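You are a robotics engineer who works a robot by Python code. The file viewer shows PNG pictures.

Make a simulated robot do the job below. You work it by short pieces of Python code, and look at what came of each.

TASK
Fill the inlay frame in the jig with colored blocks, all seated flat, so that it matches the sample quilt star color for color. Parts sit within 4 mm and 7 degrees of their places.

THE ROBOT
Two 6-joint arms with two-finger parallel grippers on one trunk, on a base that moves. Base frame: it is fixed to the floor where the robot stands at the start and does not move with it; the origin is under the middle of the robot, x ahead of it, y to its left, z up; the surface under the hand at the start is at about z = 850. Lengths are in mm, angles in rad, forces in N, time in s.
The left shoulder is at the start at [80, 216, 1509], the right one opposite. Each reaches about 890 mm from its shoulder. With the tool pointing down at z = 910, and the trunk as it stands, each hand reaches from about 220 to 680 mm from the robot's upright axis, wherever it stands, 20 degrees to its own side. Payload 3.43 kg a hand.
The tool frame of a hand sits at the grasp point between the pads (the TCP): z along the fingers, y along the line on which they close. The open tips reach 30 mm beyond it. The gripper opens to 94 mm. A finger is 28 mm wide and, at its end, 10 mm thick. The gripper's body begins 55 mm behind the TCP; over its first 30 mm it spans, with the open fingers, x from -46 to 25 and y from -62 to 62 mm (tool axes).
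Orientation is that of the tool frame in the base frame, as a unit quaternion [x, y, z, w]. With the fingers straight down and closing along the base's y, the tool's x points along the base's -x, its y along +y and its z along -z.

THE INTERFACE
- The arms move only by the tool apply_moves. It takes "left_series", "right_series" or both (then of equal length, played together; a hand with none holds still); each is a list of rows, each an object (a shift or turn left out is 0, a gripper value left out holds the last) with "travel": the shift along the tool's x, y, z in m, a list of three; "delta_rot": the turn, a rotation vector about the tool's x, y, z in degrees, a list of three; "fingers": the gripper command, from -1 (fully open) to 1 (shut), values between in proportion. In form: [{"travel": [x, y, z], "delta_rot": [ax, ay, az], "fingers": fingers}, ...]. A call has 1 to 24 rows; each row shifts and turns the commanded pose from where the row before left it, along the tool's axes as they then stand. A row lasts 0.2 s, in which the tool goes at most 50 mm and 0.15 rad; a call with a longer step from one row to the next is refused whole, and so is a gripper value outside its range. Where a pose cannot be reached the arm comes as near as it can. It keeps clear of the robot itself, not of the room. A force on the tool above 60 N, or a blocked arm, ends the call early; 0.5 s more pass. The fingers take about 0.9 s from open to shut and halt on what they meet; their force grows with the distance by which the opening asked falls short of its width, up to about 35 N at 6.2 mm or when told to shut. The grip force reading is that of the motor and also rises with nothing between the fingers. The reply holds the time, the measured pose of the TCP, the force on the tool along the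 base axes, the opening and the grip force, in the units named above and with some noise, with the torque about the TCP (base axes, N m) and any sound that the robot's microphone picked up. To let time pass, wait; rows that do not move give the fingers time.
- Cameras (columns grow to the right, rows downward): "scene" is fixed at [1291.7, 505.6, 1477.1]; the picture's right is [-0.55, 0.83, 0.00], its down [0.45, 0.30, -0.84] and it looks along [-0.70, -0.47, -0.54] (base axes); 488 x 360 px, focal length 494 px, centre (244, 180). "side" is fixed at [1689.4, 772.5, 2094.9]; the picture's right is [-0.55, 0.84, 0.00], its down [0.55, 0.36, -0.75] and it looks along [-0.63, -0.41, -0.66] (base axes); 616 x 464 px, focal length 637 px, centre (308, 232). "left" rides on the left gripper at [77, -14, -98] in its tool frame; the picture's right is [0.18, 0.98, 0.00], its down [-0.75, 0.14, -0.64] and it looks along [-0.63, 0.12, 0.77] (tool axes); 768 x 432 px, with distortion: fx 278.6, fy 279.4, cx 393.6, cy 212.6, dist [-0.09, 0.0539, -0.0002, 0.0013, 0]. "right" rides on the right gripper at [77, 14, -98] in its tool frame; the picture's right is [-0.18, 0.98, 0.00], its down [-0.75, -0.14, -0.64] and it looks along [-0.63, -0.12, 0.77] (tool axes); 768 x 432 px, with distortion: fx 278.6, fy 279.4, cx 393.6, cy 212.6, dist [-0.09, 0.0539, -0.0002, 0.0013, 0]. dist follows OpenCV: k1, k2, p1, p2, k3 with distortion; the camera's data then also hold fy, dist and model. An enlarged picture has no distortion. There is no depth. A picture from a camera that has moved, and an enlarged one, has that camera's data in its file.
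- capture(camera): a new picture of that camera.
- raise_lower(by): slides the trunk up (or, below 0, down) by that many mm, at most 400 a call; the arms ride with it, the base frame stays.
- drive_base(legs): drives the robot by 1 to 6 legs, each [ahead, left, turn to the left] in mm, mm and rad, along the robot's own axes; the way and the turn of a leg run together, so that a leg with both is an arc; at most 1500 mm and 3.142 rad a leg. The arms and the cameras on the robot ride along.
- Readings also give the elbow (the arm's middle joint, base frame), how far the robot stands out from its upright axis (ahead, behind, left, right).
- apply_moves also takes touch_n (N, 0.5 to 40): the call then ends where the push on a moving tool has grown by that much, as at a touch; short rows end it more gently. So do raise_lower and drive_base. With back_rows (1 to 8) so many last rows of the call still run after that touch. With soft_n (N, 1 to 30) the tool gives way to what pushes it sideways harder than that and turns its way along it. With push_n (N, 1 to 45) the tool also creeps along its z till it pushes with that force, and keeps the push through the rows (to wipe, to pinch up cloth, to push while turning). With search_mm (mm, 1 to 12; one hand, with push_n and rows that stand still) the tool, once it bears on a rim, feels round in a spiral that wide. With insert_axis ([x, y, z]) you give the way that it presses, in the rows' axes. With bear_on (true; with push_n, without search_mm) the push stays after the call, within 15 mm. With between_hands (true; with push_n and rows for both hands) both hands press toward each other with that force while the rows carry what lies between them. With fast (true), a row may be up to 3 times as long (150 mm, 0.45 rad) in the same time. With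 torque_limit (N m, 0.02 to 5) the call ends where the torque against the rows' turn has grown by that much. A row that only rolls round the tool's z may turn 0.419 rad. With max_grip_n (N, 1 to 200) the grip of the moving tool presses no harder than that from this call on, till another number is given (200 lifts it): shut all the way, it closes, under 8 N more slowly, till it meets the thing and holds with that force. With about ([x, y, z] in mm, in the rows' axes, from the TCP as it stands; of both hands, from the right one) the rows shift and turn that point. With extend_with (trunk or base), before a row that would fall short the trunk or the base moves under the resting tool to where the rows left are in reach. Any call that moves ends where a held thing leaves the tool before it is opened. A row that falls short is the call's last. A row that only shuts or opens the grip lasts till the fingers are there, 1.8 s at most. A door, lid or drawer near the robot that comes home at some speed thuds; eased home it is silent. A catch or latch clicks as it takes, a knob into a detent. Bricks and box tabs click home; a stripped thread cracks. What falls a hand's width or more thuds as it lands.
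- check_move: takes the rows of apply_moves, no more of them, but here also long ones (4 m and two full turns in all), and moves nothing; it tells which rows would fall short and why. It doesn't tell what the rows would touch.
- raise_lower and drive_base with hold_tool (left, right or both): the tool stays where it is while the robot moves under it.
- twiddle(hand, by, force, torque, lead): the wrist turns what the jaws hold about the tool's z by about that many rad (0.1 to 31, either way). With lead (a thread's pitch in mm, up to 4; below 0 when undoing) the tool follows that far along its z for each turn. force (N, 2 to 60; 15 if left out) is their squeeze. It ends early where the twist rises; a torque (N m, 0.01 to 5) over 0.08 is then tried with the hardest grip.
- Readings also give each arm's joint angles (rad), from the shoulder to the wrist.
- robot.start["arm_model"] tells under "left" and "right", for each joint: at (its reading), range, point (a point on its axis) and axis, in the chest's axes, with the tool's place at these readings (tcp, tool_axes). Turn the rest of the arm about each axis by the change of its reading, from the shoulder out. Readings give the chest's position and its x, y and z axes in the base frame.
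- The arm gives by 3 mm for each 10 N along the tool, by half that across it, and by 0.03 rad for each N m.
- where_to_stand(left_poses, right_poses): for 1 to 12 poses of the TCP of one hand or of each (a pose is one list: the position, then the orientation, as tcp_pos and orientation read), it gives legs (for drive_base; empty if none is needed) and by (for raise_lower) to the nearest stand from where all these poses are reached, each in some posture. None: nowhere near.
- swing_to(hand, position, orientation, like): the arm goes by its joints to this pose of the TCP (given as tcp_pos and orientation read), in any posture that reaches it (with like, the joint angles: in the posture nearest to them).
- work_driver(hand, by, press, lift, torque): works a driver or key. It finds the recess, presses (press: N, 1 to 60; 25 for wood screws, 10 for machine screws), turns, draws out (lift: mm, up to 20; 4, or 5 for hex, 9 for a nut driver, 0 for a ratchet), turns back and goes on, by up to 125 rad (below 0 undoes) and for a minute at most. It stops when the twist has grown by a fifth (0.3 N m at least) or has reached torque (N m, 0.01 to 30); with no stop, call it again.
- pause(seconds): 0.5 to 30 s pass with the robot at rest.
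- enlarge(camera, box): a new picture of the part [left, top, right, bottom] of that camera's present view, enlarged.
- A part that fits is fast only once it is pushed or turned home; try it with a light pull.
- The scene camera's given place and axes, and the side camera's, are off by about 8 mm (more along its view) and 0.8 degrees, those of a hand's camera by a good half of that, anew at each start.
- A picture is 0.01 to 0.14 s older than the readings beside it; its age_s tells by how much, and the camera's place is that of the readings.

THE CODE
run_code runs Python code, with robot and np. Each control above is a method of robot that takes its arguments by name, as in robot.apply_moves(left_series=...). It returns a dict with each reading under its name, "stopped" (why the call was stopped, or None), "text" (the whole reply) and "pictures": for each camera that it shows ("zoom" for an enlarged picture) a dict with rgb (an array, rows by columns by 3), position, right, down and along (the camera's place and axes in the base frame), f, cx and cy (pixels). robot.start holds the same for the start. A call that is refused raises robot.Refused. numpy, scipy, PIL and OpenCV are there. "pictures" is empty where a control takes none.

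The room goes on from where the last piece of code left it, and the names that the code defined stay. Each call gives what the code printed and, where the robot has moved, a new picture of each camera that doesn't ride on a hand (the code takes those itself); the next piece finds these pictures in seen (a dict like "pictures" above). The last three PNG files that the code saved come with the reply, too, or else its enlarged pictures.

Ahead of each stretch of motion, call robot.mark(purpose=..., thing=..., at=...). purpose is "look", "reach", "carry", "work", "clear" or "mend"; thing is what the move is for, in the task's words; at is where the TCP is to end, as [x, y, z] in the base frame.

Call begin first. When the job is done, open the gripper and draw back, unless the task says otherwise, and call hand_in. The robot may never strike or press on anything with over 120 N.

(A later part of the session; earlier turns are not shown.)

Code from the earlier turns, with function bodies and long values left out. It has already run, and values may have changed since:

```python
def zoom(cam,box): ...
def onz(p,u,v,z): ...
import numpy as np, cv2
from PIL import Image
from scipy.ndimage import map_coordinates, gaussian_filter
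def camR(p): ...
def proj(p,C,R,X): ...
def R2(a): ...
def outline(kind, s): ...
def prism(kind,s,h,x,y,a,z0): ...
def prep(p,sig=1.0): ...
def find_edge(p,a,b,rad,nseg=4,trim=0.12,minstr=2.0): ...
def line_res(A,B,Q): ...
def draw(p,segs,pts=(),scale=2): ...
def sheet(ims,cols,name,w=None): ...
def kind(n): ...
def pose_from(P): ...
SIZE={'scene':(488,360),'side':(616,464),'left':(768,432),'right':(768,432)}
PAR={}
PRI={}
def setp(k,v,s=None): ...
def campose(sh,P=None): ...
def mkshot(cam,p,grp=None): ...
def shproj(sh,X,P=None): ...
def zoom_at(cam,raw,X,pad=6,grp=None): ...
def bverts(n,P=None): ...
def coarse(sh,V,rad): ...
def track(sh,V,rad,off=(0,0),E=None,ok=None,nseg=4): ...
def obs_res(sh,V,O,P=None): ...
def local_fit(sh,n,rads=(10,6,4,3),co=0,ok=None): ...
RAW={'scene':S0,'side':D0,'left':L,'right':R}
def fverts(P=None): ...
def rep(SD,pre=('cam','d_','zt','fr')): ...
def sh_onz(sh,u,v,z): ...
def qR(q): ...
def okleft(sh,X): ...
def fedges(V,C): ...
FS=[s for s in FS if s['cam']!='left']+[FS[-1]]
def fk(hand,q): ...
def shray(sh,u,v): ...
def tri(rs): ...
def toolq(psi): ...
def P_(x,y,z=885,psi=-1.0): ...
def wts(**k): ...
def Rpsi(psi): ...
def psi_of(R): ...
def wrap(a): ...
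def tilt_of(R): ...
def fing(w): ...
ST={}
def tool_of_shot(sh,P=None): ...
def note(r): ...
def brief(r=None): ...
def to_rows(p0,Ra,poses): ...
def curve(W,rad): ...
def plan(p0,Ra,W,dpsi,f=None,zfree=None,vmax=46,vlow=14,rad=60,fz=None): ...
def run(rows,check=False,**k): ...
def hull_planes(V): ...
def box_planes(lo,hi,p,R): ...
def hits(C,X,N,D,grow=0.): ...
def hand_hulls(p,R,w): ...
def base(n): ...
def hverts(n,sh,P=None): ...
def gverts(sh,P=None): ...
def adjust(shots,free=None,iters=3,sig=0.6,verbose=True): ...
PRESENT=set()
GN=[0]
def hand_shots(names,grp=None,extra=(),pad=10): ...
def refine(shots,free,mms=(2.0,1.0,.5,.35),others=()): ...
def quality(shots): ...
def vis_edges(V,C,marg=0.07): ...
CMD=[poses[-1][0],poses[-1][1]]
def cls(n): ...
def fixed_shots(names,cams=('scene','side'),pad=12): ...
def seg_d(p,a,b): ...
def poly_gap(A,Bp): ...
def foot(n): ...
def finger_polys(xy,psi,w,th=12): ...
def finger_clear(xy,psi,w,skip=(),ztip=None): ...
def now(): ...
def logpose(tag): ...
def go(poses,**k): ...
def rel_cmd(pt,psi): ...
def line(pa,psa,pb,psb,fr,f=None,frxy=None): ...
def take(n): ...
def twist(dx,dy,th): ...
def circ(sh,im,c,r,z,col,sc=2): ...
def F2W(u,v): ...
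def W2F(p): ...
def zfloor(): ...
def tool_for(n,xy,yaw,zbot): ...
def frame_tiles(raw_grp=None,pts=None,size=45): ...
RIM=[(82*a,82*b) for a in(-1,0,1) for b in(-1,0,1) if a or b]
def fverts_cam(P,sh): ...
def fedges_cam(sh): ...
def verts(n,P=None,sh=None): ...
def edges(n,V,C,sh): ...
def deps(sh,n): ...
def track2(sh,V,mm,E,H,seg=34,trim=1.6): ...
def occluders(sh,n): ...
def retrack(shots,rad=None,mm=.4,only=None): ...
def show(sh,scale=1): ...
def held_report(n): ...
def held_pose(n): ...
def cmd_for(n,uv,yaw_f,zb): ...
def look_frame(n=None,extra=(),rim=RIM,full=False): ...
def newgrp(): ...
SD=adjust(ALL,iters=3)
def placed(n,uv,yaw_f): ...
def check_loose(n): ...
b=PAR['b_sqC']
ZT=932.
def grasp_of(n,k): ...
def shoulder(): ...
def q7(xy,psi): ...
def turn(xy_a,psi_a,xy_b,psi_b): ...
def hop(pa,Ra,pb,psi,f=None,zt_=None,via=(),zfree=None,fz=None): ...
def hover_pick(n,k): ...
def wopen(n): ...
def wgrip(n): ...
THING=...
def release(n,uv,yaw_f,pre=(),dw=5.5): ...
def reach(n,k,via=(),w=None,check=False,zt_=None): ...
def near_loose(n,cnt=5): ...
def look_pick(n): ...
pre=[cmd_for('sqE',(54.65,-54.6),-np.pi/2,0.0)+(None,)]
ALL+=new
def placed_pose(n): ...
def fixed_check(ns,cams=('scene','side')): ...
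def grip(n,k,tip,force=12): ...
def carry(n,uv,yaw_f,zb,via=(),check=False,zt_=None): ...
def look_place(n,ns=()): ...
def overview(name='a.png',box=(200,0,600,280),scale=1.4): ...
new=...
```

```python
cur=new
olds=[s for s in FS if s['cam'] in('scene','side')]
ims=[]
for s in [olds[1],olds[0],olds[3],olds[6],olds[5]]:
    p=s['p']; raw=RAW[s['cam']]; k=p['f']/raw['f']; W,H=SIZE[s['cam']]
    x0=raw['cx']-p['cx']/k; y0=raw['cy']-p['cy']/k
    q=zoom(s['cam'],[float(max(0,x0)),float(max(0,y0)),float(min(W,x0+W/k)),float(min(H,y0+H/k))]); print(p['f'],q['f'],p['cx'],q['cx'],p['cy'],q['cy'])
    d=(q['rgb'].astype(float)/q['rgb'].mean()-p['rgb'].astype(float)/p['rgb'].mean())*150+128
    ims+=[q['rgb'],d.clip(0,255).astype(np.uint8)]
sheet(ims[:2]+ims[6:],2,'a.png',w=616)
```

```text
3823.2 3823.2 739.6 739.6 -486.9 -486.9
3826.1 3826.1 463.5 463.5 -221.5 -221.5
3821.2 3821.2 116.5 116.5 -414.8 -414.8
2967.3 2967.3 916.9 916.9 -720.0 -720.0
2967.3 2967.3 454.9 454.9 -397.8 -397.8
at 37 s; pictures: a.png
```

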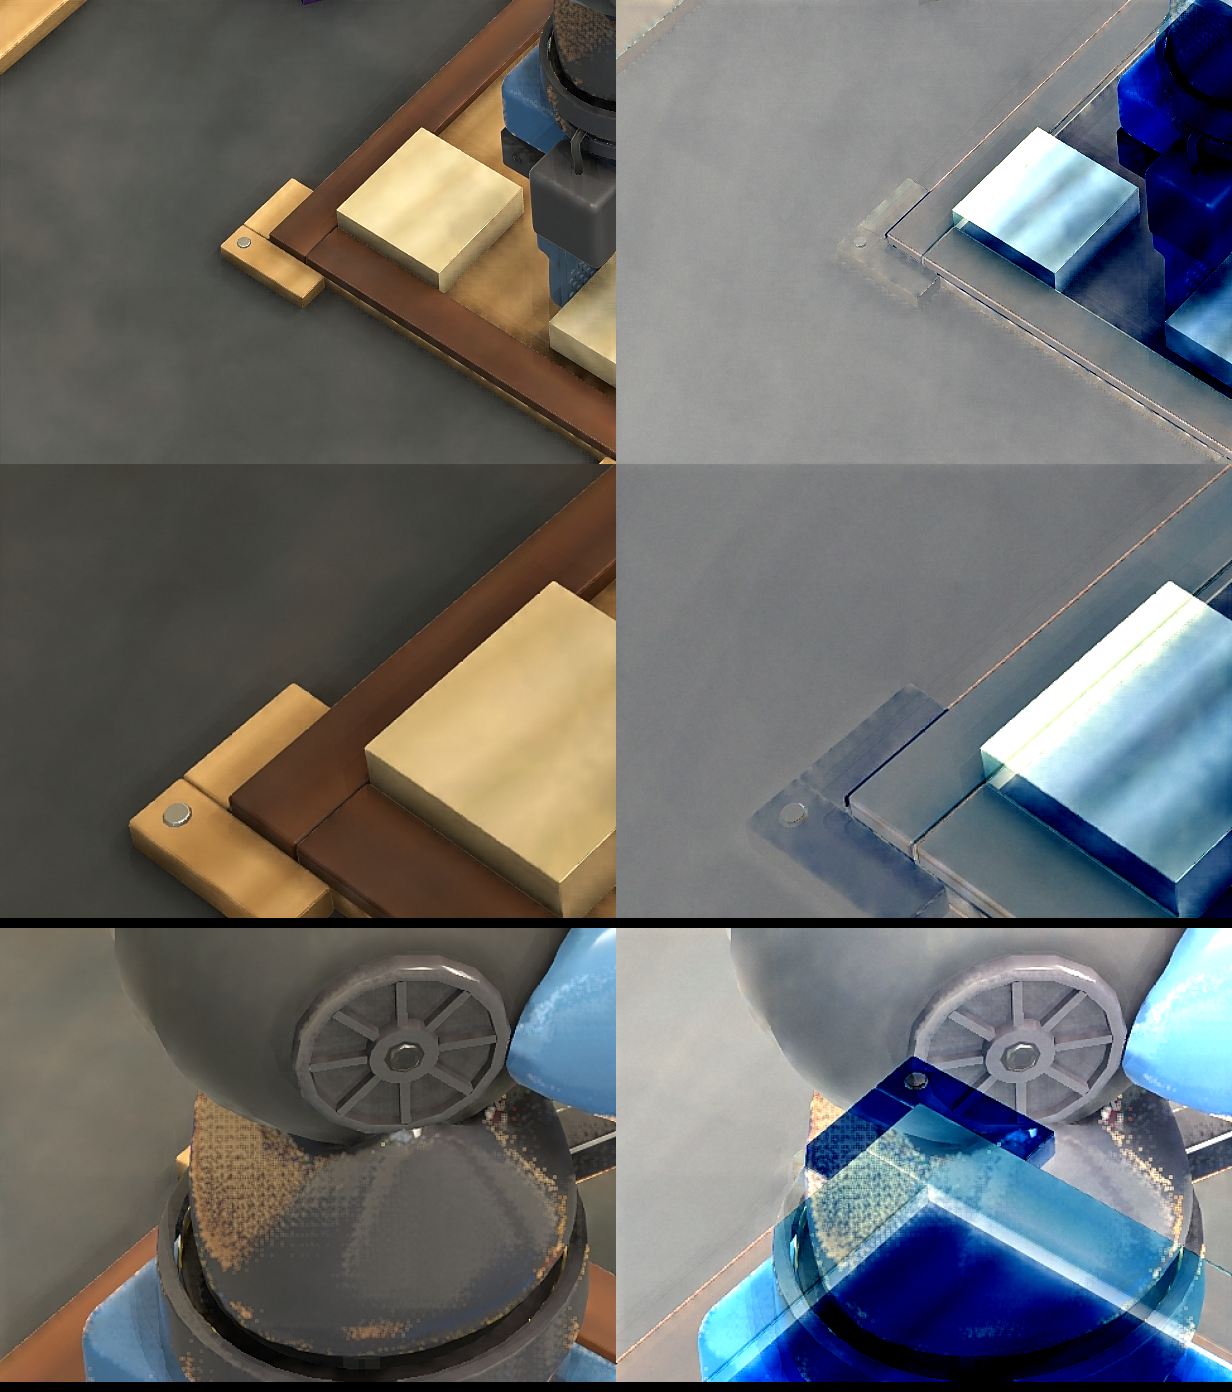

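```python
lib8=r'''
def verts(n,P=None,sh=None):
    P=P or PAR
    if sh is not None and 'frk' in sh and (n=='frame' or '@' in n):
        P=dict(P); P['fr']=P[sh['frk']]
    if n=='frame': return fverts(P) if sh is None else fverts_cam(P,sh)
    if n=='fing': return gverts(sh,P)
    if '#' in n: return hverts(n,sh or ST['raw'],P)
    if '@' in n:
        b=P['b_'+n]; d=P['d_'+cls(base(n))]; x,y,a=P['fr']; c=R2(a)@b[:2]+[x,y]
        return prism(kind(base(n)),d[0],d[1],c[0],c[1],a+b[2],P['zt'][0]+P['fr_d'][2])
    return bverts(n,P)
def deps(sh,n):
    k=['cam_'+sh['cam']]
    if n=='fing': return k+['fg']
    if '#' in n: return k+['h_'+n,'d_'+cls(base(n))]
    k.append('zt')
    if sh.get('grp') in PAR: k.append(sh['grp'])
    if n=='frame': return k+[sh.get('frk','fr'),'fr_d','fr_r']
    return k+['b_'+n,'d_'+cls(base(n))]+(['fr_d',sh.get('frk','fr')] if '@' in n else [])
def placed(n,uv,yaw_f):
    setp('b_'+n+'@',[uv[0],uv[1],yaw_f],[1.5,1.5,.04]); PRESENT.discard(n+'#'); PRESENT.add(n+'@')
def placed_pose(n):
    b=PAR['b_'+n+'@']; return b[:2].round(2).tolist(),round(float(np.degrees(wrap(b[2]))),2)
def fit_place(n,new,fr,ps,g):
    fk_='fr'+g[1:]; setp(fk_,PAR['fr'].copy(),[.5,.5,.004])
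    for s in new+fr+ps: s['frk']=fk_
    refine(fr,lambda k:k in(g,fk_),mms=(2.2,1.,.5)); PAR['fr']=PAR[fk_].copy()
    if ps:
        for s in ps:
            k='b_'+s['obs'][0][0]; PRI[k]=(PAR[k].copy(),np.minimum(PRI[k][1],[1.5,1.5,.04]))
        SD=refine(fr+ps,lambda k:k in(g,fk_) or k.endswith('@'),mms=(.7,.45,.3)); PAR['fr']=PAR[fk_].copy()
        for k in SD:
            if k.endswith('@'): PRI[k]=(PAR[k].copy(),np.maximum(SD[k],[.25,.25,.006]))
    if new: refine(new,lambda k:k.startswith('h_'),mms=(1.5,.7,.35))
    logpose('frame'); print([(o[0],len(o[1]),round(float(np.median(abs(obs_res(s,verts(o[0],None,s),o[1])))),2)) for s in new+fr+ps for o in s['obs'] if len(o[1])])
    print('frame',PAR['fr'][:2].round(2),round(np.degrees(PAR['fr'][2]),2),[(s['obs'][0][0][:-1],placed_pose(s['obs'][0][0][:-1])) for s in ps])
    if n: held_report(n); print('in hand',PAR['h_'+n+'#'].round(3))
def look_place(n):
    """camera pose from the rim and placed blocks, then the held block"""
    new=hand_shots([n+'#'] if n else []); g=ST['raw']['grp']; s0=ST['raw']; C,Rr=campose(s0)
    vis=[]
    for m in sorted(PRESENT):
        if '@' in m:
            X=verts(m).mean(0); uv=shproj(s0,X)
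            if (X-C)@Rr[:,2]>40 and 0<uv[0]<768 and 0<uv[1]<262: vis.append(m)
    ps=hand_shots(vis,grp=g,pad=6) if vis else []; ST['raw']=s0
    fr=frame_tiles(pts=RIM); fit_place(n,new,fr,ps,g)
    ST['last']=new+fr+ps; return new+fr+ps
def fixed_check(cams=('side','scene'),ns=None,png=None):
    ns=ns or sorted(m for m in PRESENT if '@' in m); ims=[]
    for cam in cams:
        keep={k:(PAR[k].copy(),PRI[k]) for k in ['fr']+['b_'+m for m in ns]}
        S=fixed_shots([['frame']+ns],cams=(cam,),pad=3) if cam=='side' else []
        if cam=='scene':
            S=fixed_shots([[m,'frame'] for m in []],cams=(cam,))
            for m in ns:
                for s in fixed_shots([m],cams=(cam,)): s['obs'].append(['frame',np.zeros((0,5))]); S.append(s)
        if not S: continue
        refine(S,lambda k:k=='fr',mms=(1.2,.8)); refine(S,lambda k:k=='fr' or k.endswith('@'),mms=(.9,.6))
        print(cam,'frame',PAR['fr'][:2].round(2),round(np.degrees(PAR['fr'][2]),2),[(m[:-1],placed_pose(m[:-1])) for m in ns]); ims.append(S[0]['p']['rgb'])
        for k,(v,pr) in keep.items(): PAR[k]=v; PRI[k]=pr
    if png: Image.fromarray(cv2.resize(ims[0],None,fx=1.6,fy=1.6,interpolation=cv2.INTER_CUBIC)).save(png)
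'''
open('lib8.py','w').write(lib8); exec(lib8)
g=ST['raw']['grp']; PAR[g][:]=0
setp('fr0',PAR['fr'].copy(),[100,100,1])
for s in ALL:
    if s['obs'][0][0]=='frame': s['frk']='fr0'
placed('sqE',(54.3,-54.1),-np.pi/2)
hs=[s for s in cur if '#' in s['obs'][0][0]]; fr=[s for s in cur if s['obs'][0][0]=='frame']; ps=[s for s in cur if '@' in s['obs'][0][0]]
fit_place('sqC',hs,fr,ps,g)
fixed_check(png='b.png')
sheet([show(s) for s in cur],3,'a.png',w=560)
```

```text
frame pic-cmd [-1.47 -0.11  0.14] -0.01 | read-cmd [-1.34 -0.87 -0.54] | fit-pic [ 0.07  0.88 -0.72] tilt [-0.07  0.07]
[('sqC#', 34, 0.11), ('frame', 22, 0.88), ('frame', 11, 0.22), ('frame', 23, 0.68), ('frame', 4, 0.37), ('frame', 7, 0.53), ('sqE@', 55, 0.5)]
frame [879.74 186.68] -3.57 [('sqE', ([54.18, -53.95], -89.73))]
held [[25.63, 81.05], [25.63, 27.59], [79.09, 27.59], [79.09, 81.05]] bottom over floor [8.71 8.75 9.25 9.21] tips over floor 18.42
in hand [  0.411  -0.103 -23.852  -1.571  -0.003  -0.01 ]
side frame [880.23 186.4 ] -3.56 [('sqE', ([54.41, -54.12], -89.71))]
scene frame [879.66 185.74] -2.98 [('sqE', ([54.44, -54.09], -89.79))]
at 37 s; pictures: b.png, a.png
```

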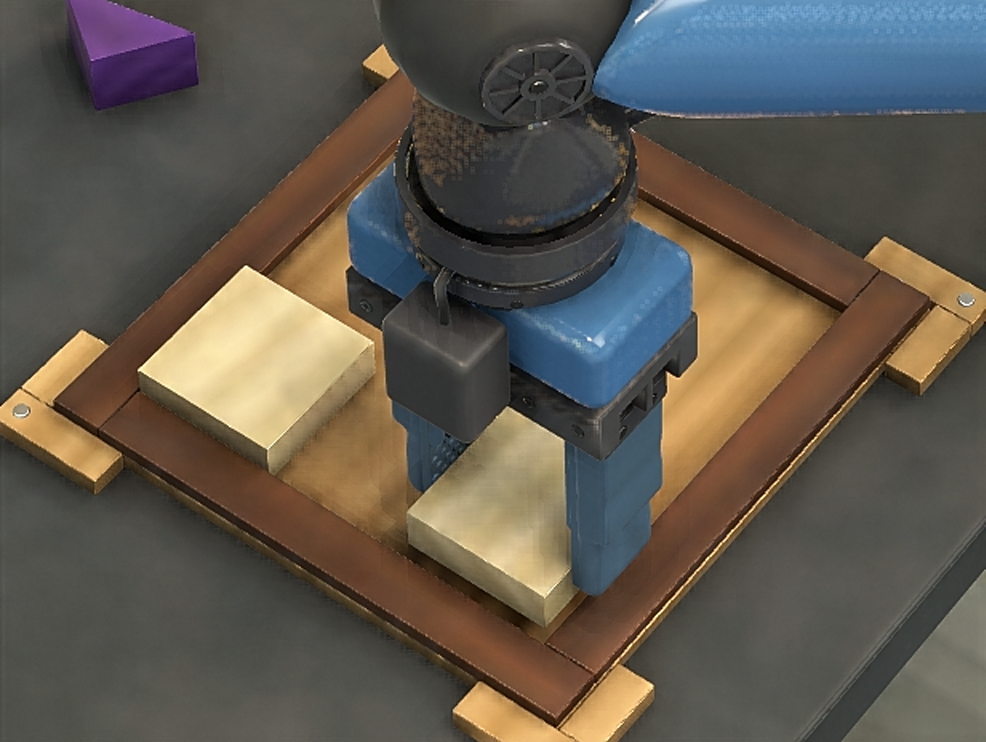

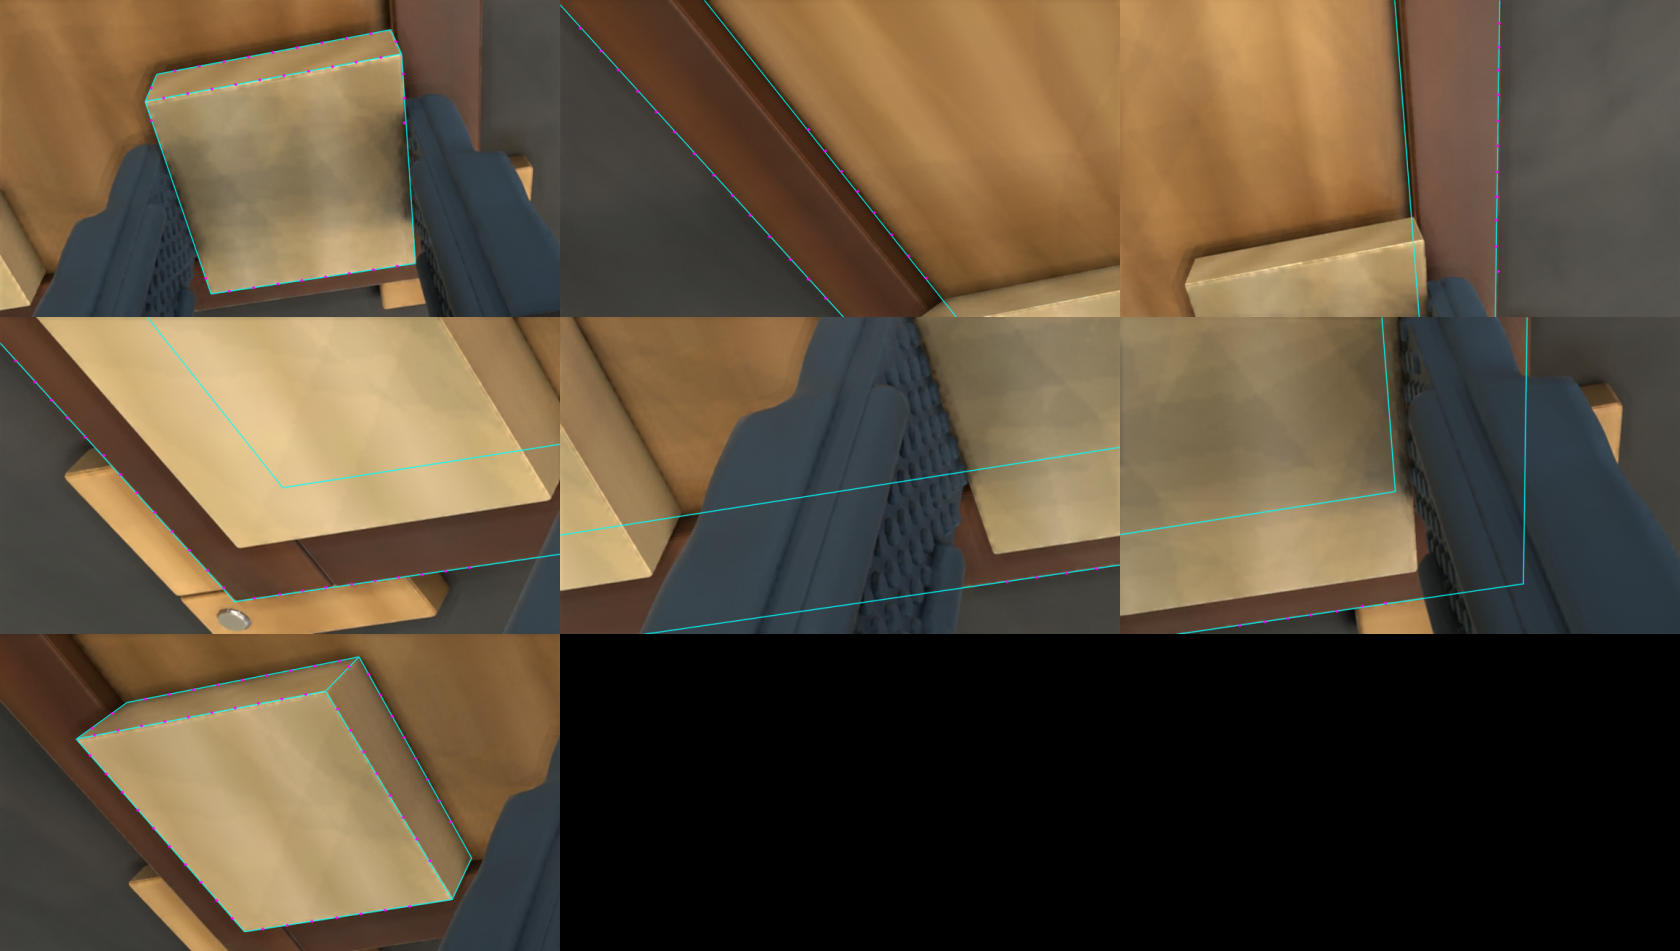

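```python
def lower(n,way,yaw_f,touch=4):
    poses=[cmd_for(n,uv,yaw_f,z)+(None,) for uv,z in way]
    r=go(poses,touch_n=touch); brief(); return not r.get('stopped')
ok=lower('sqC',[((53.3,53.6),5.5),((53.6,53.8),2.5),((54.3,54.3),1.2),((54.4,54.35),0.6)],-np.pi/2)
new=look_place('sqC'); _=overview(box=(270,20,560,220),scale=1.2)
```

```text
t 38.6 tcp [937.2, 236.4, 895.5] psi -3.55 tilt [0.   0.11] F [-0.1, -0.5, 0.0] w 52.8 gf 10.3 chest 1407.2
frame pic-cmd [-1.74  0.53 -0.5 ] -0.04 | read-cmd [-1.08 -0.46  0.14] | fit-pic [ 0.05  0.23 -0.15] tilt [-0.03 -0.  ]
[('sqC#', 34, 0.16), ('frame', 22, 0.59), ('frame', 14, 0.64), ('frame', 23, 0.92), ('frame', 3, 0.43), ('frame', 8, 0.35), ('sqE@', 54, 0.45)]
frame [879.75 186.59] -3.6 [('sqE', ([54.14, -54.02], -89.7))]
held [[27.4, 81.09], [27.39, 27.64], [80.85, 27.63], [80.86, 81.09]] bottom over floor [0.12 0.27 0.84 0.69] tips over floor 9.97
in hand [  0.443  -0.107 -23.908  -1.571  -0.003  -0.011]
at 39 s; pictures: scene, side, a.png
```

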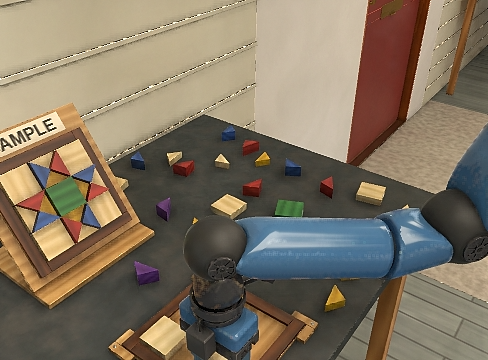

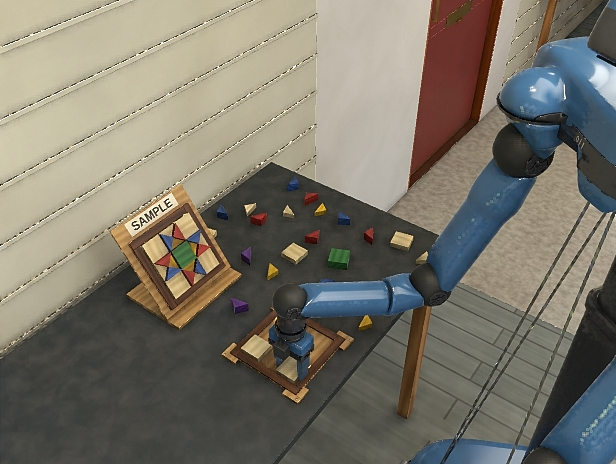

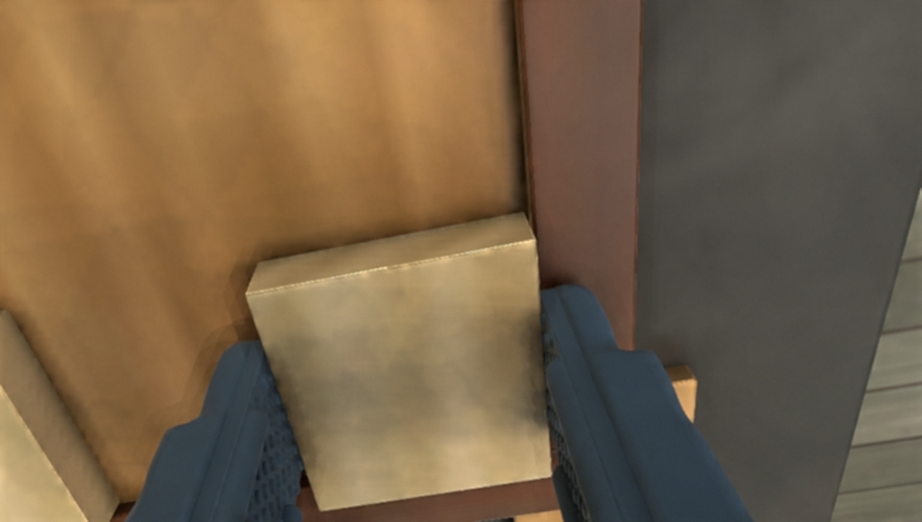

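```python
def setdown(n,uv,yaw_f,zb=0.0,dw=5.5):
    r=release(n,uv,yaw_f,[cmd_for(n,uv,yaw_f,zb)+(None,)],dw=dw); brief()
setdown('sqC',(54.5,54.45),-np.pi/2)
print(check_loose('sqD'),finger_clear(*grasp_of('sqD',1),70,['sqD']))
if reach('sqD',1): new=look_pick('sqD'); fixed_check(cams=('side',),png='b.png')
```

```text
t 39.3 tcp [937.5, 236.1, 895.1] psi -3.55 tilt [0.   0.11] F [-1.0, -0.8, 0.1] w 58.9 gf 0.1 chest 1407.2
[('scene', 36, [-0.04, -0.01, -0.0], 0.19), ('side', 30, [0.0, 0.02, -0.0], 0.11)] [(np.float64(33.1), 'cre3'), (np.float64(35.9), 'red4'), (np.float64(109.5), 'cre3')]
t 42.8 tcp [378.7, 246.0, 907.9] psi 8.95 tilt [-0.14  0.33] F [0.2, -0.4, -0.2] w 69.6 gf 0.1 chest 1407.2
hover pic-cmd [-3.13 -0.4  -0.04] -0.02 | read-cmd [-1.73 -0.77  1.03] | fit-pic [0.75 0.79 0.15] tilt [-0.12  0.25]
   [('sqD', 40, 0.34)]
   [('red4', 11, 0.26)]
   [('cre3', 0, None)]
   [('blue2', 37, 0.54)]
shift of sqD [-0.01 -0.06  0.  ]
side frame [880.26 186.43] -3.53 [('sqC', ([54.85, 53.98], -89.95)), ('sqE', ([54.49, -54.21], -89.64))]
at 43 s; pictures: scene, side, a.png, b.png
```

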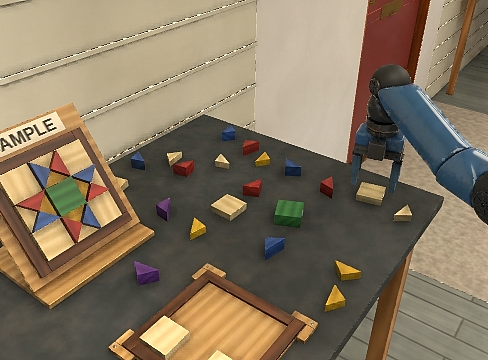

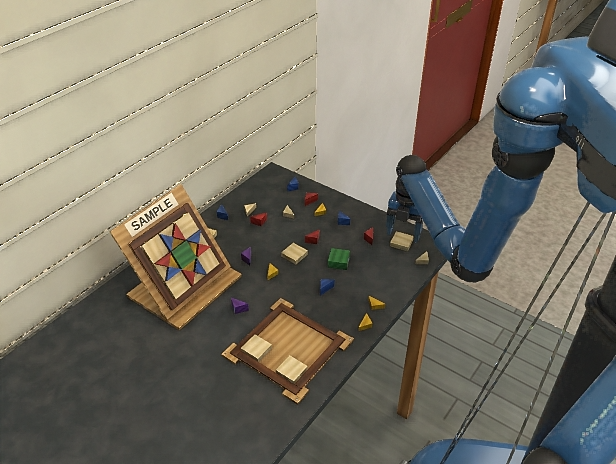

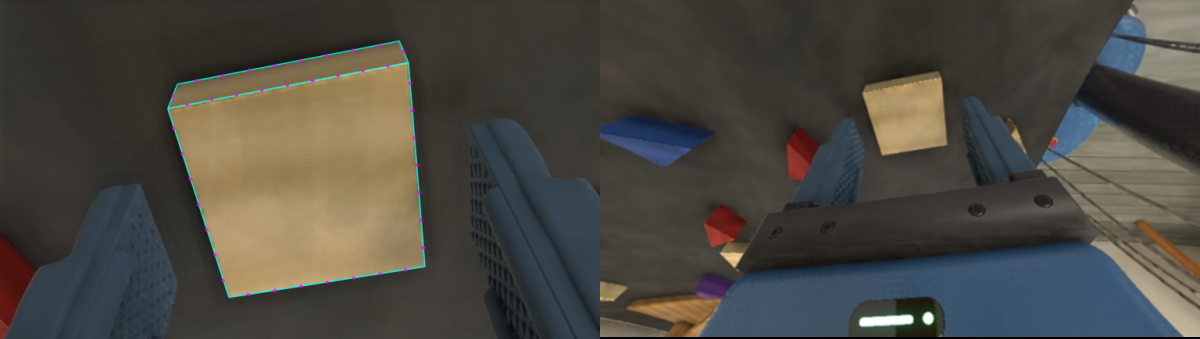

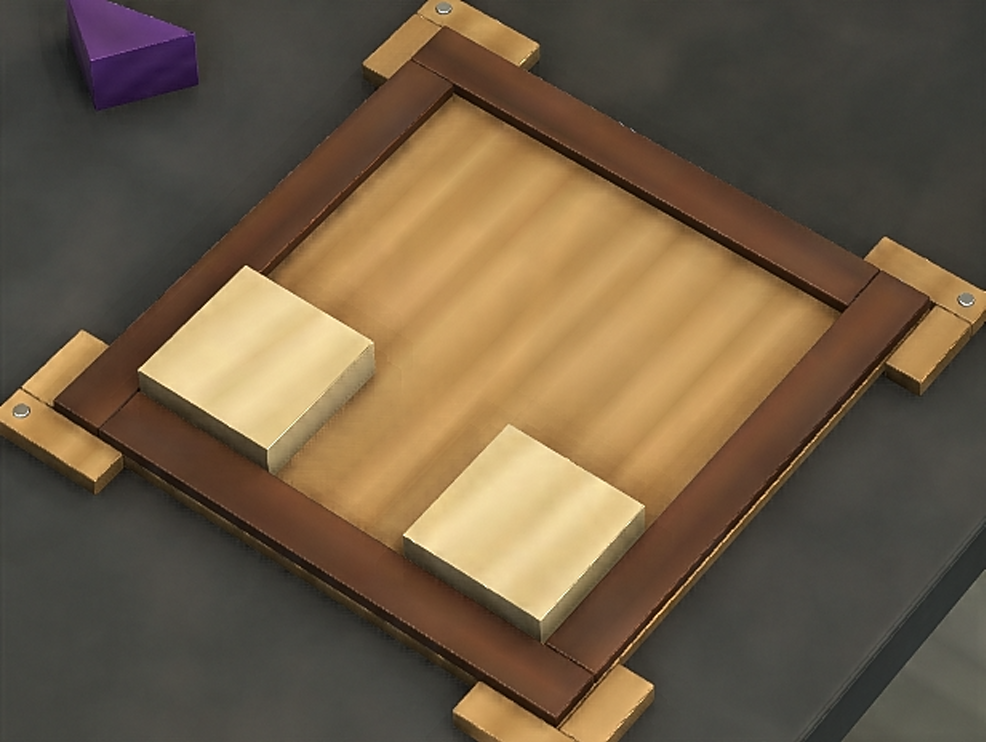

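```python
ALL+=new
ok=grip('sqD',1,9.0)
hs=hand_shots(['sqD#']); refine(hs,lambda k:k.startswith('h_'),mms=(1.2,.6,.35)); print(PAR['h_sqD#'].round(3))
s0=ST['raw']; V=verts('sqD#',None,s0); s=zoom_at('scene',RAW['scene'],V,pad=10)
# tie the hand to the block as it lies on the table
off=verts('sqD').mean(0)-V.mean(0); print(off)
p,Rt=now(); p=p+off; im=cv2.resize(s['p']['rgb'],None,fx=3,fy=3,interpolation=cv2.INTER_CUBIC); im0=im.copy()
for sg in(1,-1):
    for z_,col in((30,(0,255,255)),(32.6,(255,0,255))):
        y=sg*(ST['w']/2+.4); X=np.array([[14.2,y,z_],[-14.2,y,z_],[-14.2,y+sg*10,z_],[14.2,y+sg*10,z_],[14.2,y,z_]])@Rt.T+p
        cv2.polylines(im,[((shproj(s,X)*3-.5)*16).astype(np.int32)],False,col,1,cv2.LINE_AA,4)
uv=shproj(s,V+off)*3
for i,j in vis_edges(V,s['C']): cv2.line(im,tuple(((uv[i]-.5)*16).astype(int)),tuple(((uv[j]-.5)*16).astype(int)),(0,255,0),1,cv2.LINE_AA,4)
c=uv.mean(0).astype(int); sl=(slice(max(0,c[1]-330),c[1]+230),slice(max(0,c[0]-400),c[0]+400))
sheet([im0[sl],im[sl]],2,'a.png')
```

```text
t 45.7 tcp [380.4, 244.6, 887.9] psi 8.83 tilt [-0.15  0.45] F [0.5, -0.7, 0.0] w 52.9 gf 10.3 chest 1407.2
[ -0.526  -0.101 -23.342  -1.57   -0.003  -0.009]
[ 0.30787386 -1.09697178  0.05166039]
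at 46 s; pictures: scene, side, a.png
```

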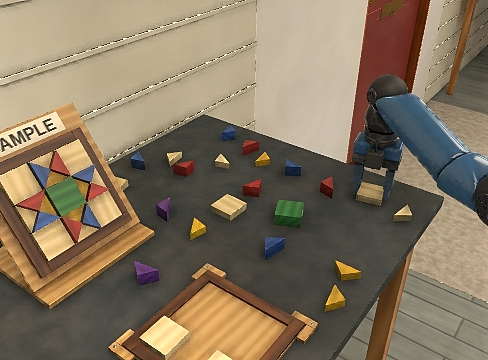

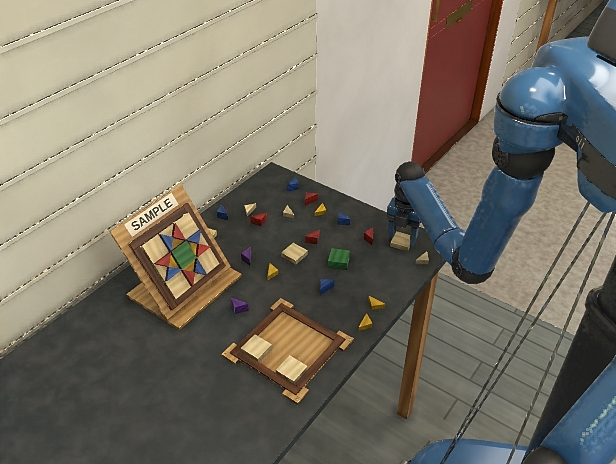

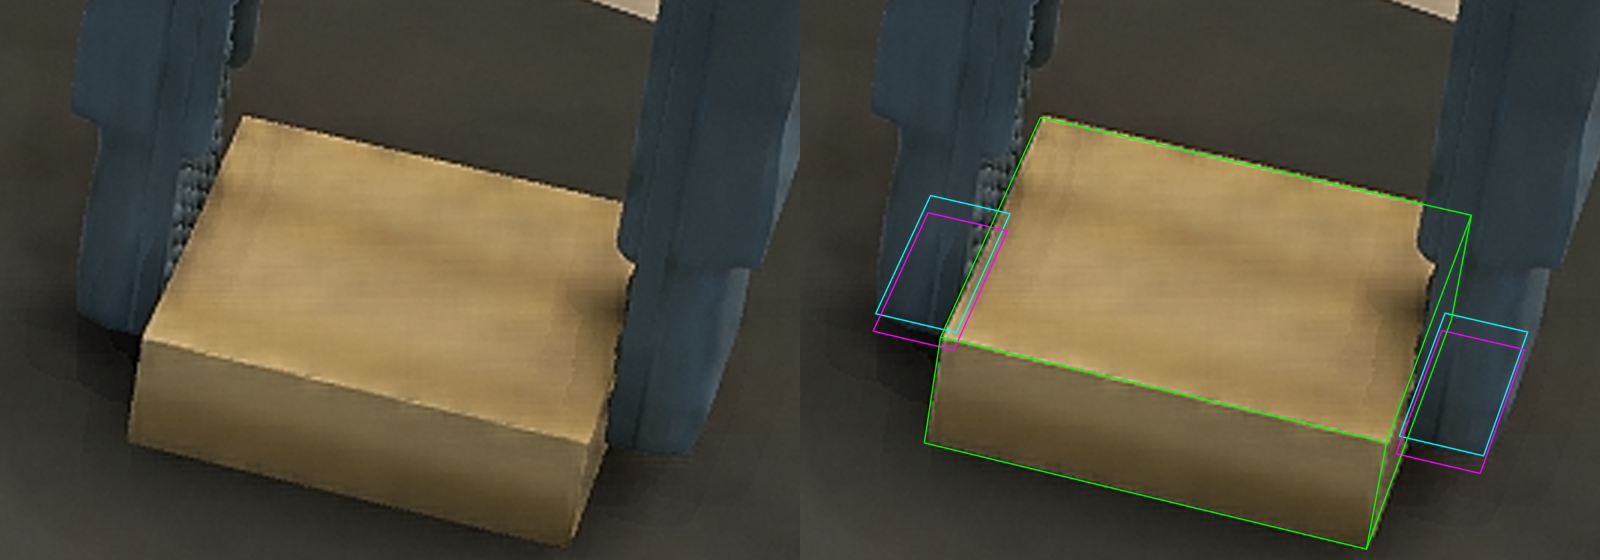

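```python
def put_square(n,su,sv,yaw_f):
    if not carry(n,(53.3*su,53.3*sv),yaw_f,10): return False
    look_place(n)
    ok=lower(n,[((53.4*su,53.5*sv),5.5),((53.7*su,53.8*sv),2.5),((54.3*su,54.3*sv),1.2),((54.4*su,54.4*sv),0.6)],yaw_f)
    look_place(n); overview(box=(200,0,600,270),scale=1.2); return ok
print(ok and put_square('sqD',-1,1,-np.pi/2))
```

```text
t 49.0 tcp [828.9, 242.0, 902.7] psi -3.78 tilt [-0.11  0.23] F [1.1, 0.4, -0.4] w 52.9 gf 10.5 chest 1407.2
frame pic-cmd [-1.74  0.47 -1.08] 0.02 | read-cmd [-1.54 -1.2  -0.97] | fit-pic [-0.09  0.    0.3 ] tilt [-0.1   0.24]
[('sqD#', 36, 0.1), ('frame', 28, 2.0), ('frame', 11, 0.71), ('frame', 8, 1.59), ('frame', 20, 1.1), ('frame', 6, 0.76)]
frame [879.9  186.63] -3.86 []
held [[-82.34, 80.16], [-81.95, 26.7], [-28.5, 27.08], [-28.88, 80.54]] bottom over floor [9.15 8.84 9.26 9.57] tips over floor 18.16
in hand [ -0.527  -0.037 -23.36   -1.568   0.001  -0.008]
t 50.0 tcp [830.7, 242.6, 895.3] psi -4.24 tilt [-0.11  0.12] F [0.0, -0.9, -0.5] w 52.9 gf 9.5 chest 1407.2
frame pic-cmd [-1.5  -0.03 -0.08] -0.11 | read-cmd [-0.8  -1.3   0.24] | fit-pic [-0.01  0.22 -0.25] tilt [-0.05  0.14]
[('sqD#', 24, 0.05), ('frame', 27, 1.91), ('frame', 14, 2.14), ('frame', 17, 2.35), ('frame', 17, 1.56), ('frame', 6, 0.63)]
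frame [879.96 186.57] -4.1 []
held [[-81.28, 80.59], [-81.21, 27.13], [-27.75, 27.2], [-27.82, 80.66]] bottom over floor [1.23 1.08 1.3  1.45] tips over floor 9.99
in hand [ -0.632  -0.034 -23.135  -1.568  -0.     -0.004]
True
at 50 s; pictures: scene, side, a.png
```

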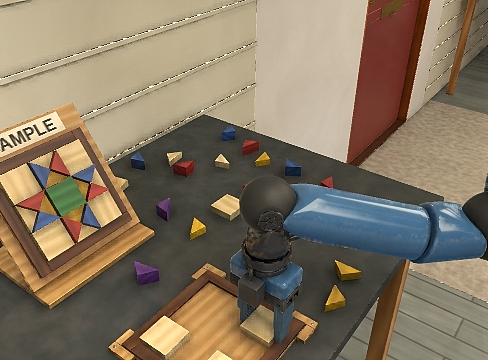

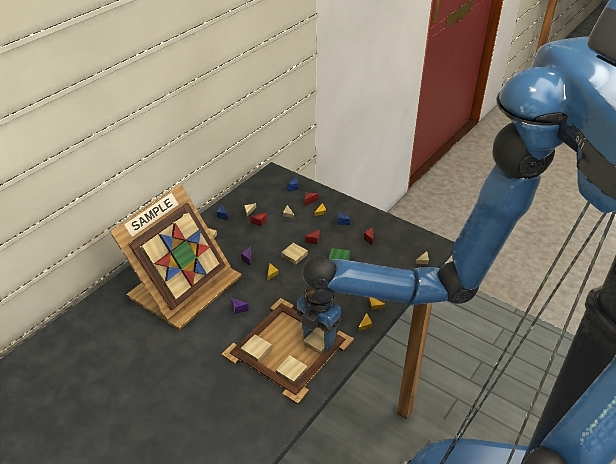

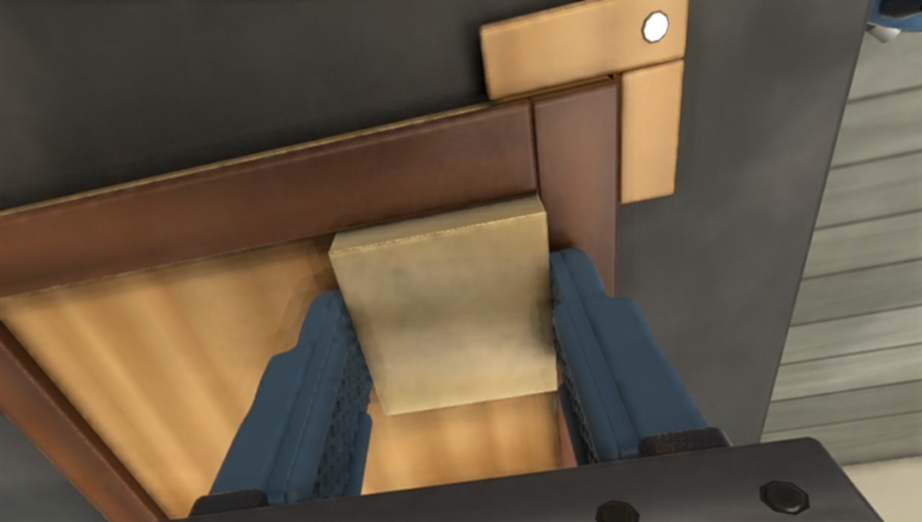

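```python
last=ST['last']
sheet([show(s) for s in last],2,'a.png',w=768)
for s in last:
    n,O=s['obs'][0]
    if n=='frame':
        r_=obs_res(s,verts(n,None,s),O); print([(int(e)//6,['itop','ibot','otop'][int(e)%6//2],int((O[:,0]==e).sum()),r_[O[:,0]==e].round(1)[[0,-1]].tolist()) for e in np.unique(O[:,0])])
```

```text
[(2, 'itop', 11, [1.9, -3.5]), (3, 'ibot', 7, [-0.8, -2.3]), (3, 'otop', 9, [4.4, 2.9])]
[(2, 'itop', 14, [-2.7, 0.5])]
[(1, 'otop', 6, [1.2, -1.0]), (2, 'itop', 11, [-2.2, 3.4])]
[(3, 'ibot', 7, [-3.4, -2.4]), (3, 'otop', 10, [1.6, -0.7])]
[(1, 'ibot', 6, [0.7, -1.2])]
[]
at 50 s; pictures: a.png
```

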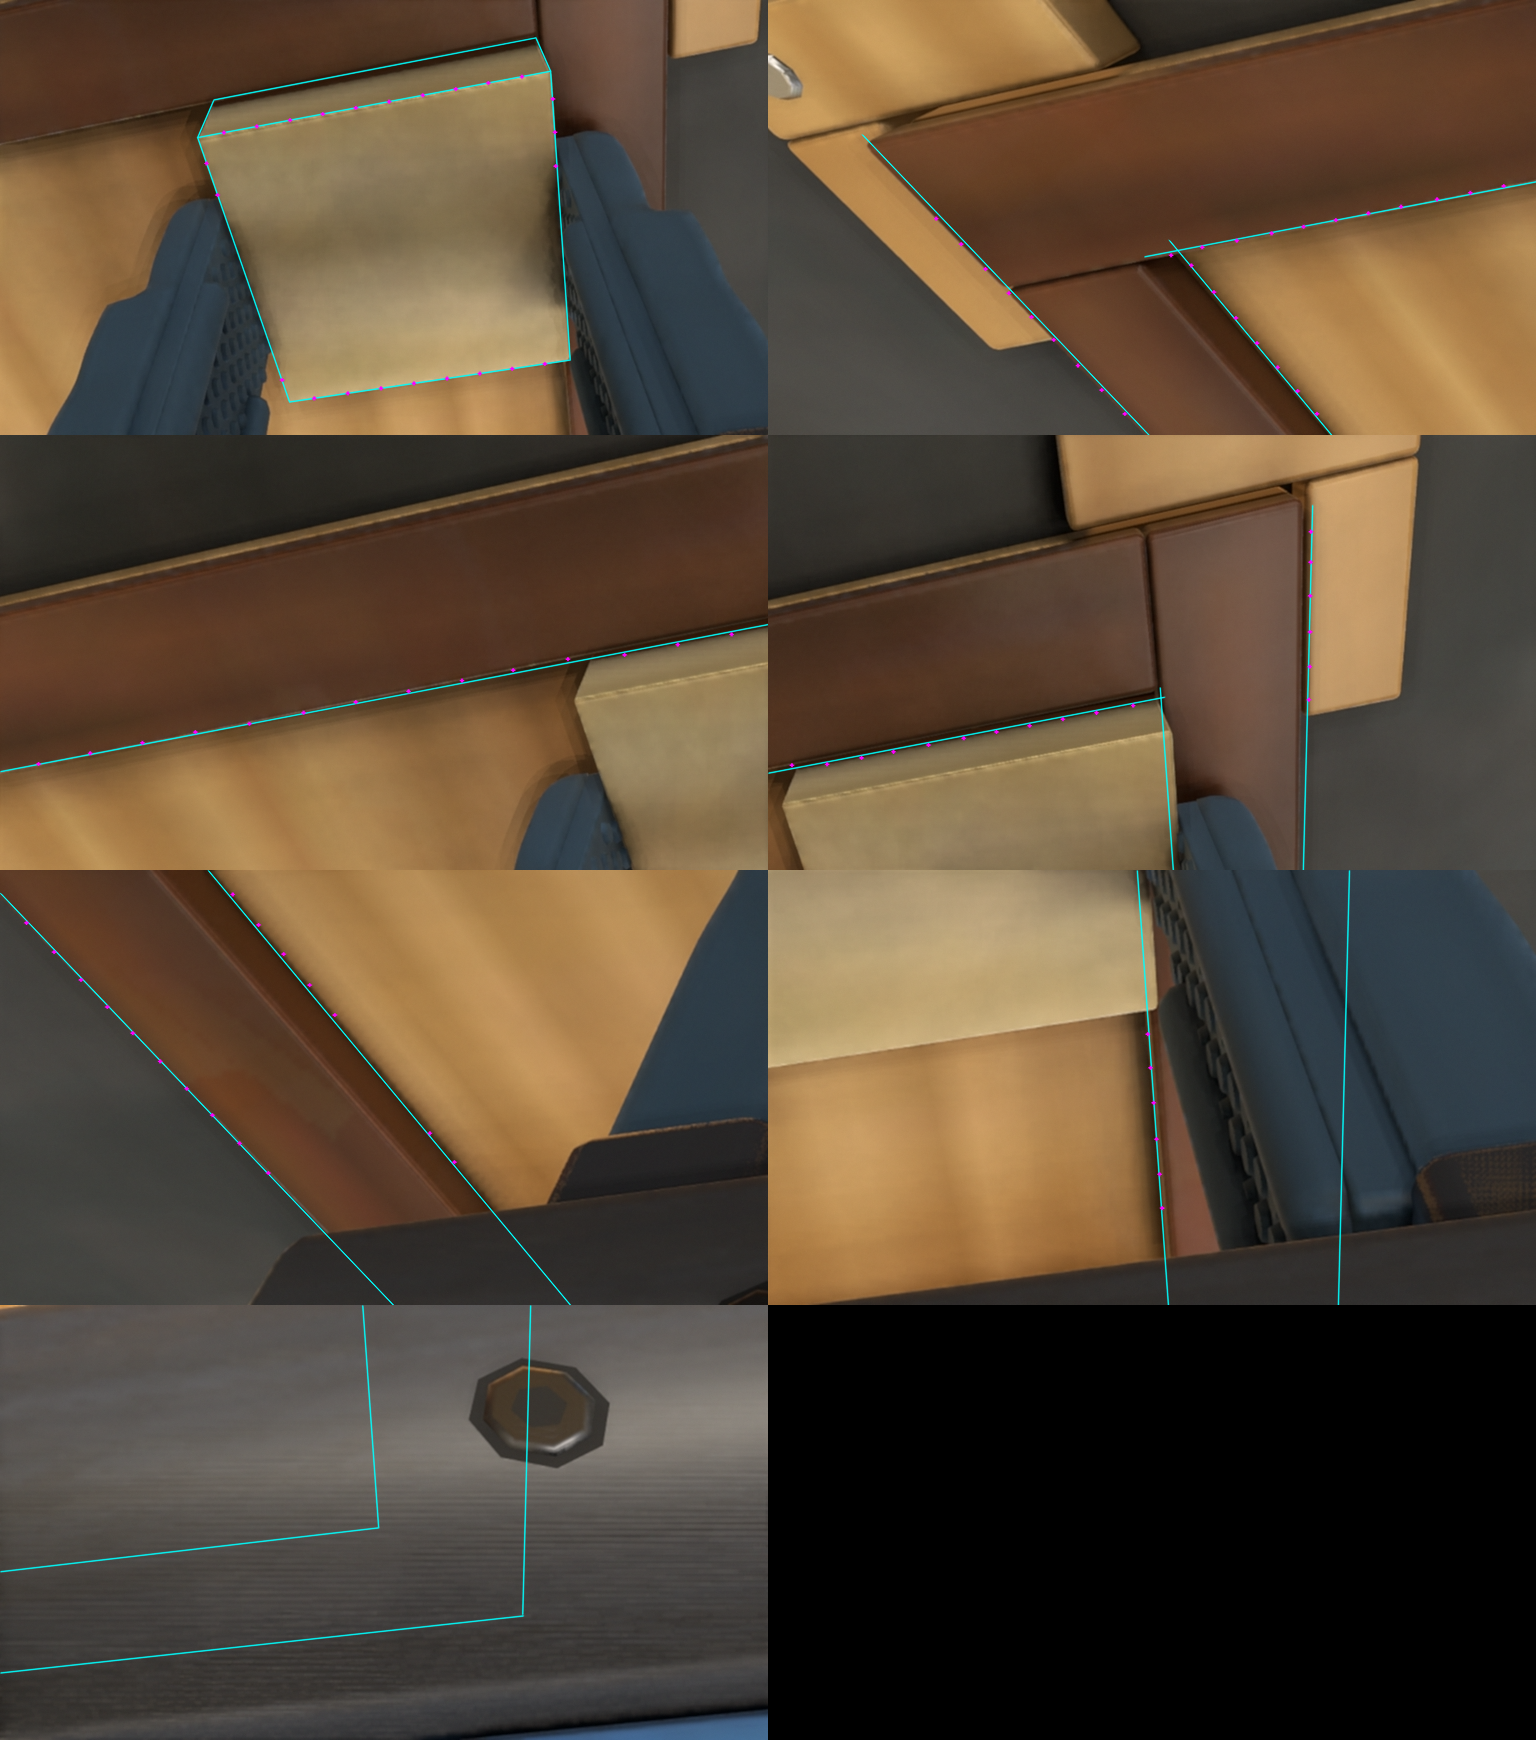

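```python
import matplotlib; matplotlib.use('Agg'); import matplotlib.pyplot as plt
fig,ax=plt.subplots(3,4,figsize=(16,9)); k=0
for s in [last[4],last[5],last[2]]:
    n,O=s['obs'][0]; V=verts(n,None,s); uv=shproj(s,V)
    for e in np.unique(O[:,0]).astype(int):
        Q=O[O[:,0]==e][:4,2:4]; d=uv[e+1]-uv[e]; d/=np.linalg.norm(d); nr=np.array([-d[1],d[0]])
        a=uv[e]+((Q[0]-uv[e])@d)*d; b=uv[e]+((Q[-1]-uv[e])@d)*d
        offs=np.arange(-30,30.1,.5); P=a+np.linspace(0,1,100)[:,None,None]*(b-a)+offs[None,:,None]*nr
        im=s['p']['rgb'].astype(float); pr=np.stack([map_coordinates(im[...,c],[P[...,1]-.5,P[...,0]-.5],order=1).mean(0) for c in range(3)],-1)
        if k<4:
            for c in range(3): ax[0,k].plot(offs,pr[:,c],'rgb'[c])
            ax[0,k].set_title(str((e//6,['itop','ibot','otop'][e%6//2]))); ax[1,k].plot(offs,np.log(pr[:,0]/pr[:,1])); ax[2,k].plot(offs,np.log(pr.sum(1))); k+=1
for a in ax.flat: a.grid()
plt.tight_layout(); plt.savefig('a.png',dpi=80); _=robot.capture(camera='side')
```

```text
Traceback (most recent call last):
  File "code42", line 2, in <module>
    import matplotlib; matplotlib.use('Agg'); import matplotlib.pyplot as plt
    ^^^^^^^^^^^^^^^^^
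ModuleNotFoundError: No module named 'matplotlib'
at 50 s; pictures: none, as the robot has not moved
```

```python
for s in [last[4],last[5],last[2]]:
    n,O=s['obs'][0]; V=verts(n,None,s); uv=shproj(s,V)
    for e in np.unique(O[:,0]).astype(int):
        Q=O[O[:,0]==e][:4,2:4]; d=uv[e+1]-uv[e]; d/=np.linalg.norm(d); nr=np.array([-d[1],d[0]])
        a=uv[e]+((Q[0]-uv[e])@d)*d; b=uv[e]+((Q[-1]-uv[e])@d)*d
        offs=np.arange(-14,14.1,1); P=a+np.linspace(0,1,100)[:,None,None]*(b-a)+offs[None,:,None]*nr
        im=s['p']['rgb'].astype(float); pr=np.stack([map_coordinates(im[...,c],[P[...,1]-.5,P[...,0]-.5],order=1).mean(0) for c in range(3)],-1)
        print(e//6,['itop','ibot','otop'][e%6//2],'f',s['p']['f']); print(pr[:,0].round().astype(int)); print((100*np.log(pr[:,0]/pr[:,1])).round().astype(int))
```

```text
3 ibot f 1568.4
[147 144 141 137 134 130 127 122 115 105  92  79  69  62  58  54  52  54  58  62  64  66  68  69  70  70  71  72  72]
[30 30 31 31 32 32 32 32 32 33 34 35 37 38 40 44 52 56 56 56 56 56 56 56 56 56 56 56 55]
3 otop f 1568.4
[99 98 97 96 96 95 94 93 92 91 90 89 87 86 86 80 69 63 61 61 62 62 62 62 62 62 62 62 63]
[45 45 45 44 44 44 44 44 44 43 43 43 42 38 30 22 14  7  5  4  4  4  4  4  4  4  4  4  4]
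1 ibot f 1647.1
[103  97  90  84  79  75  72  68  64  61  57  54  52  57  72  87  98 101  94  84  81  84  88  90  92  96 103 108 111]
[32 32 32 33 33 33 34 34 35 35 36 38 41 40 36 34 33 34 38 44 48 49 48 47 47 45 42 40 39]
2 itop f 1041.1
[127 125 122 120 116 113 110 105 100  93  85  74  59  50  48  48  46  45  48  56  57  50  48  53  61  67  70  72  73]
[16 16 16 16 16 16 16 16 16 17 19 23 33 45 52 56 60 61 51 38 33 39 47 48 46 44 43 44 44]
at 50 s; pictures: none, as the robot has not moved
```

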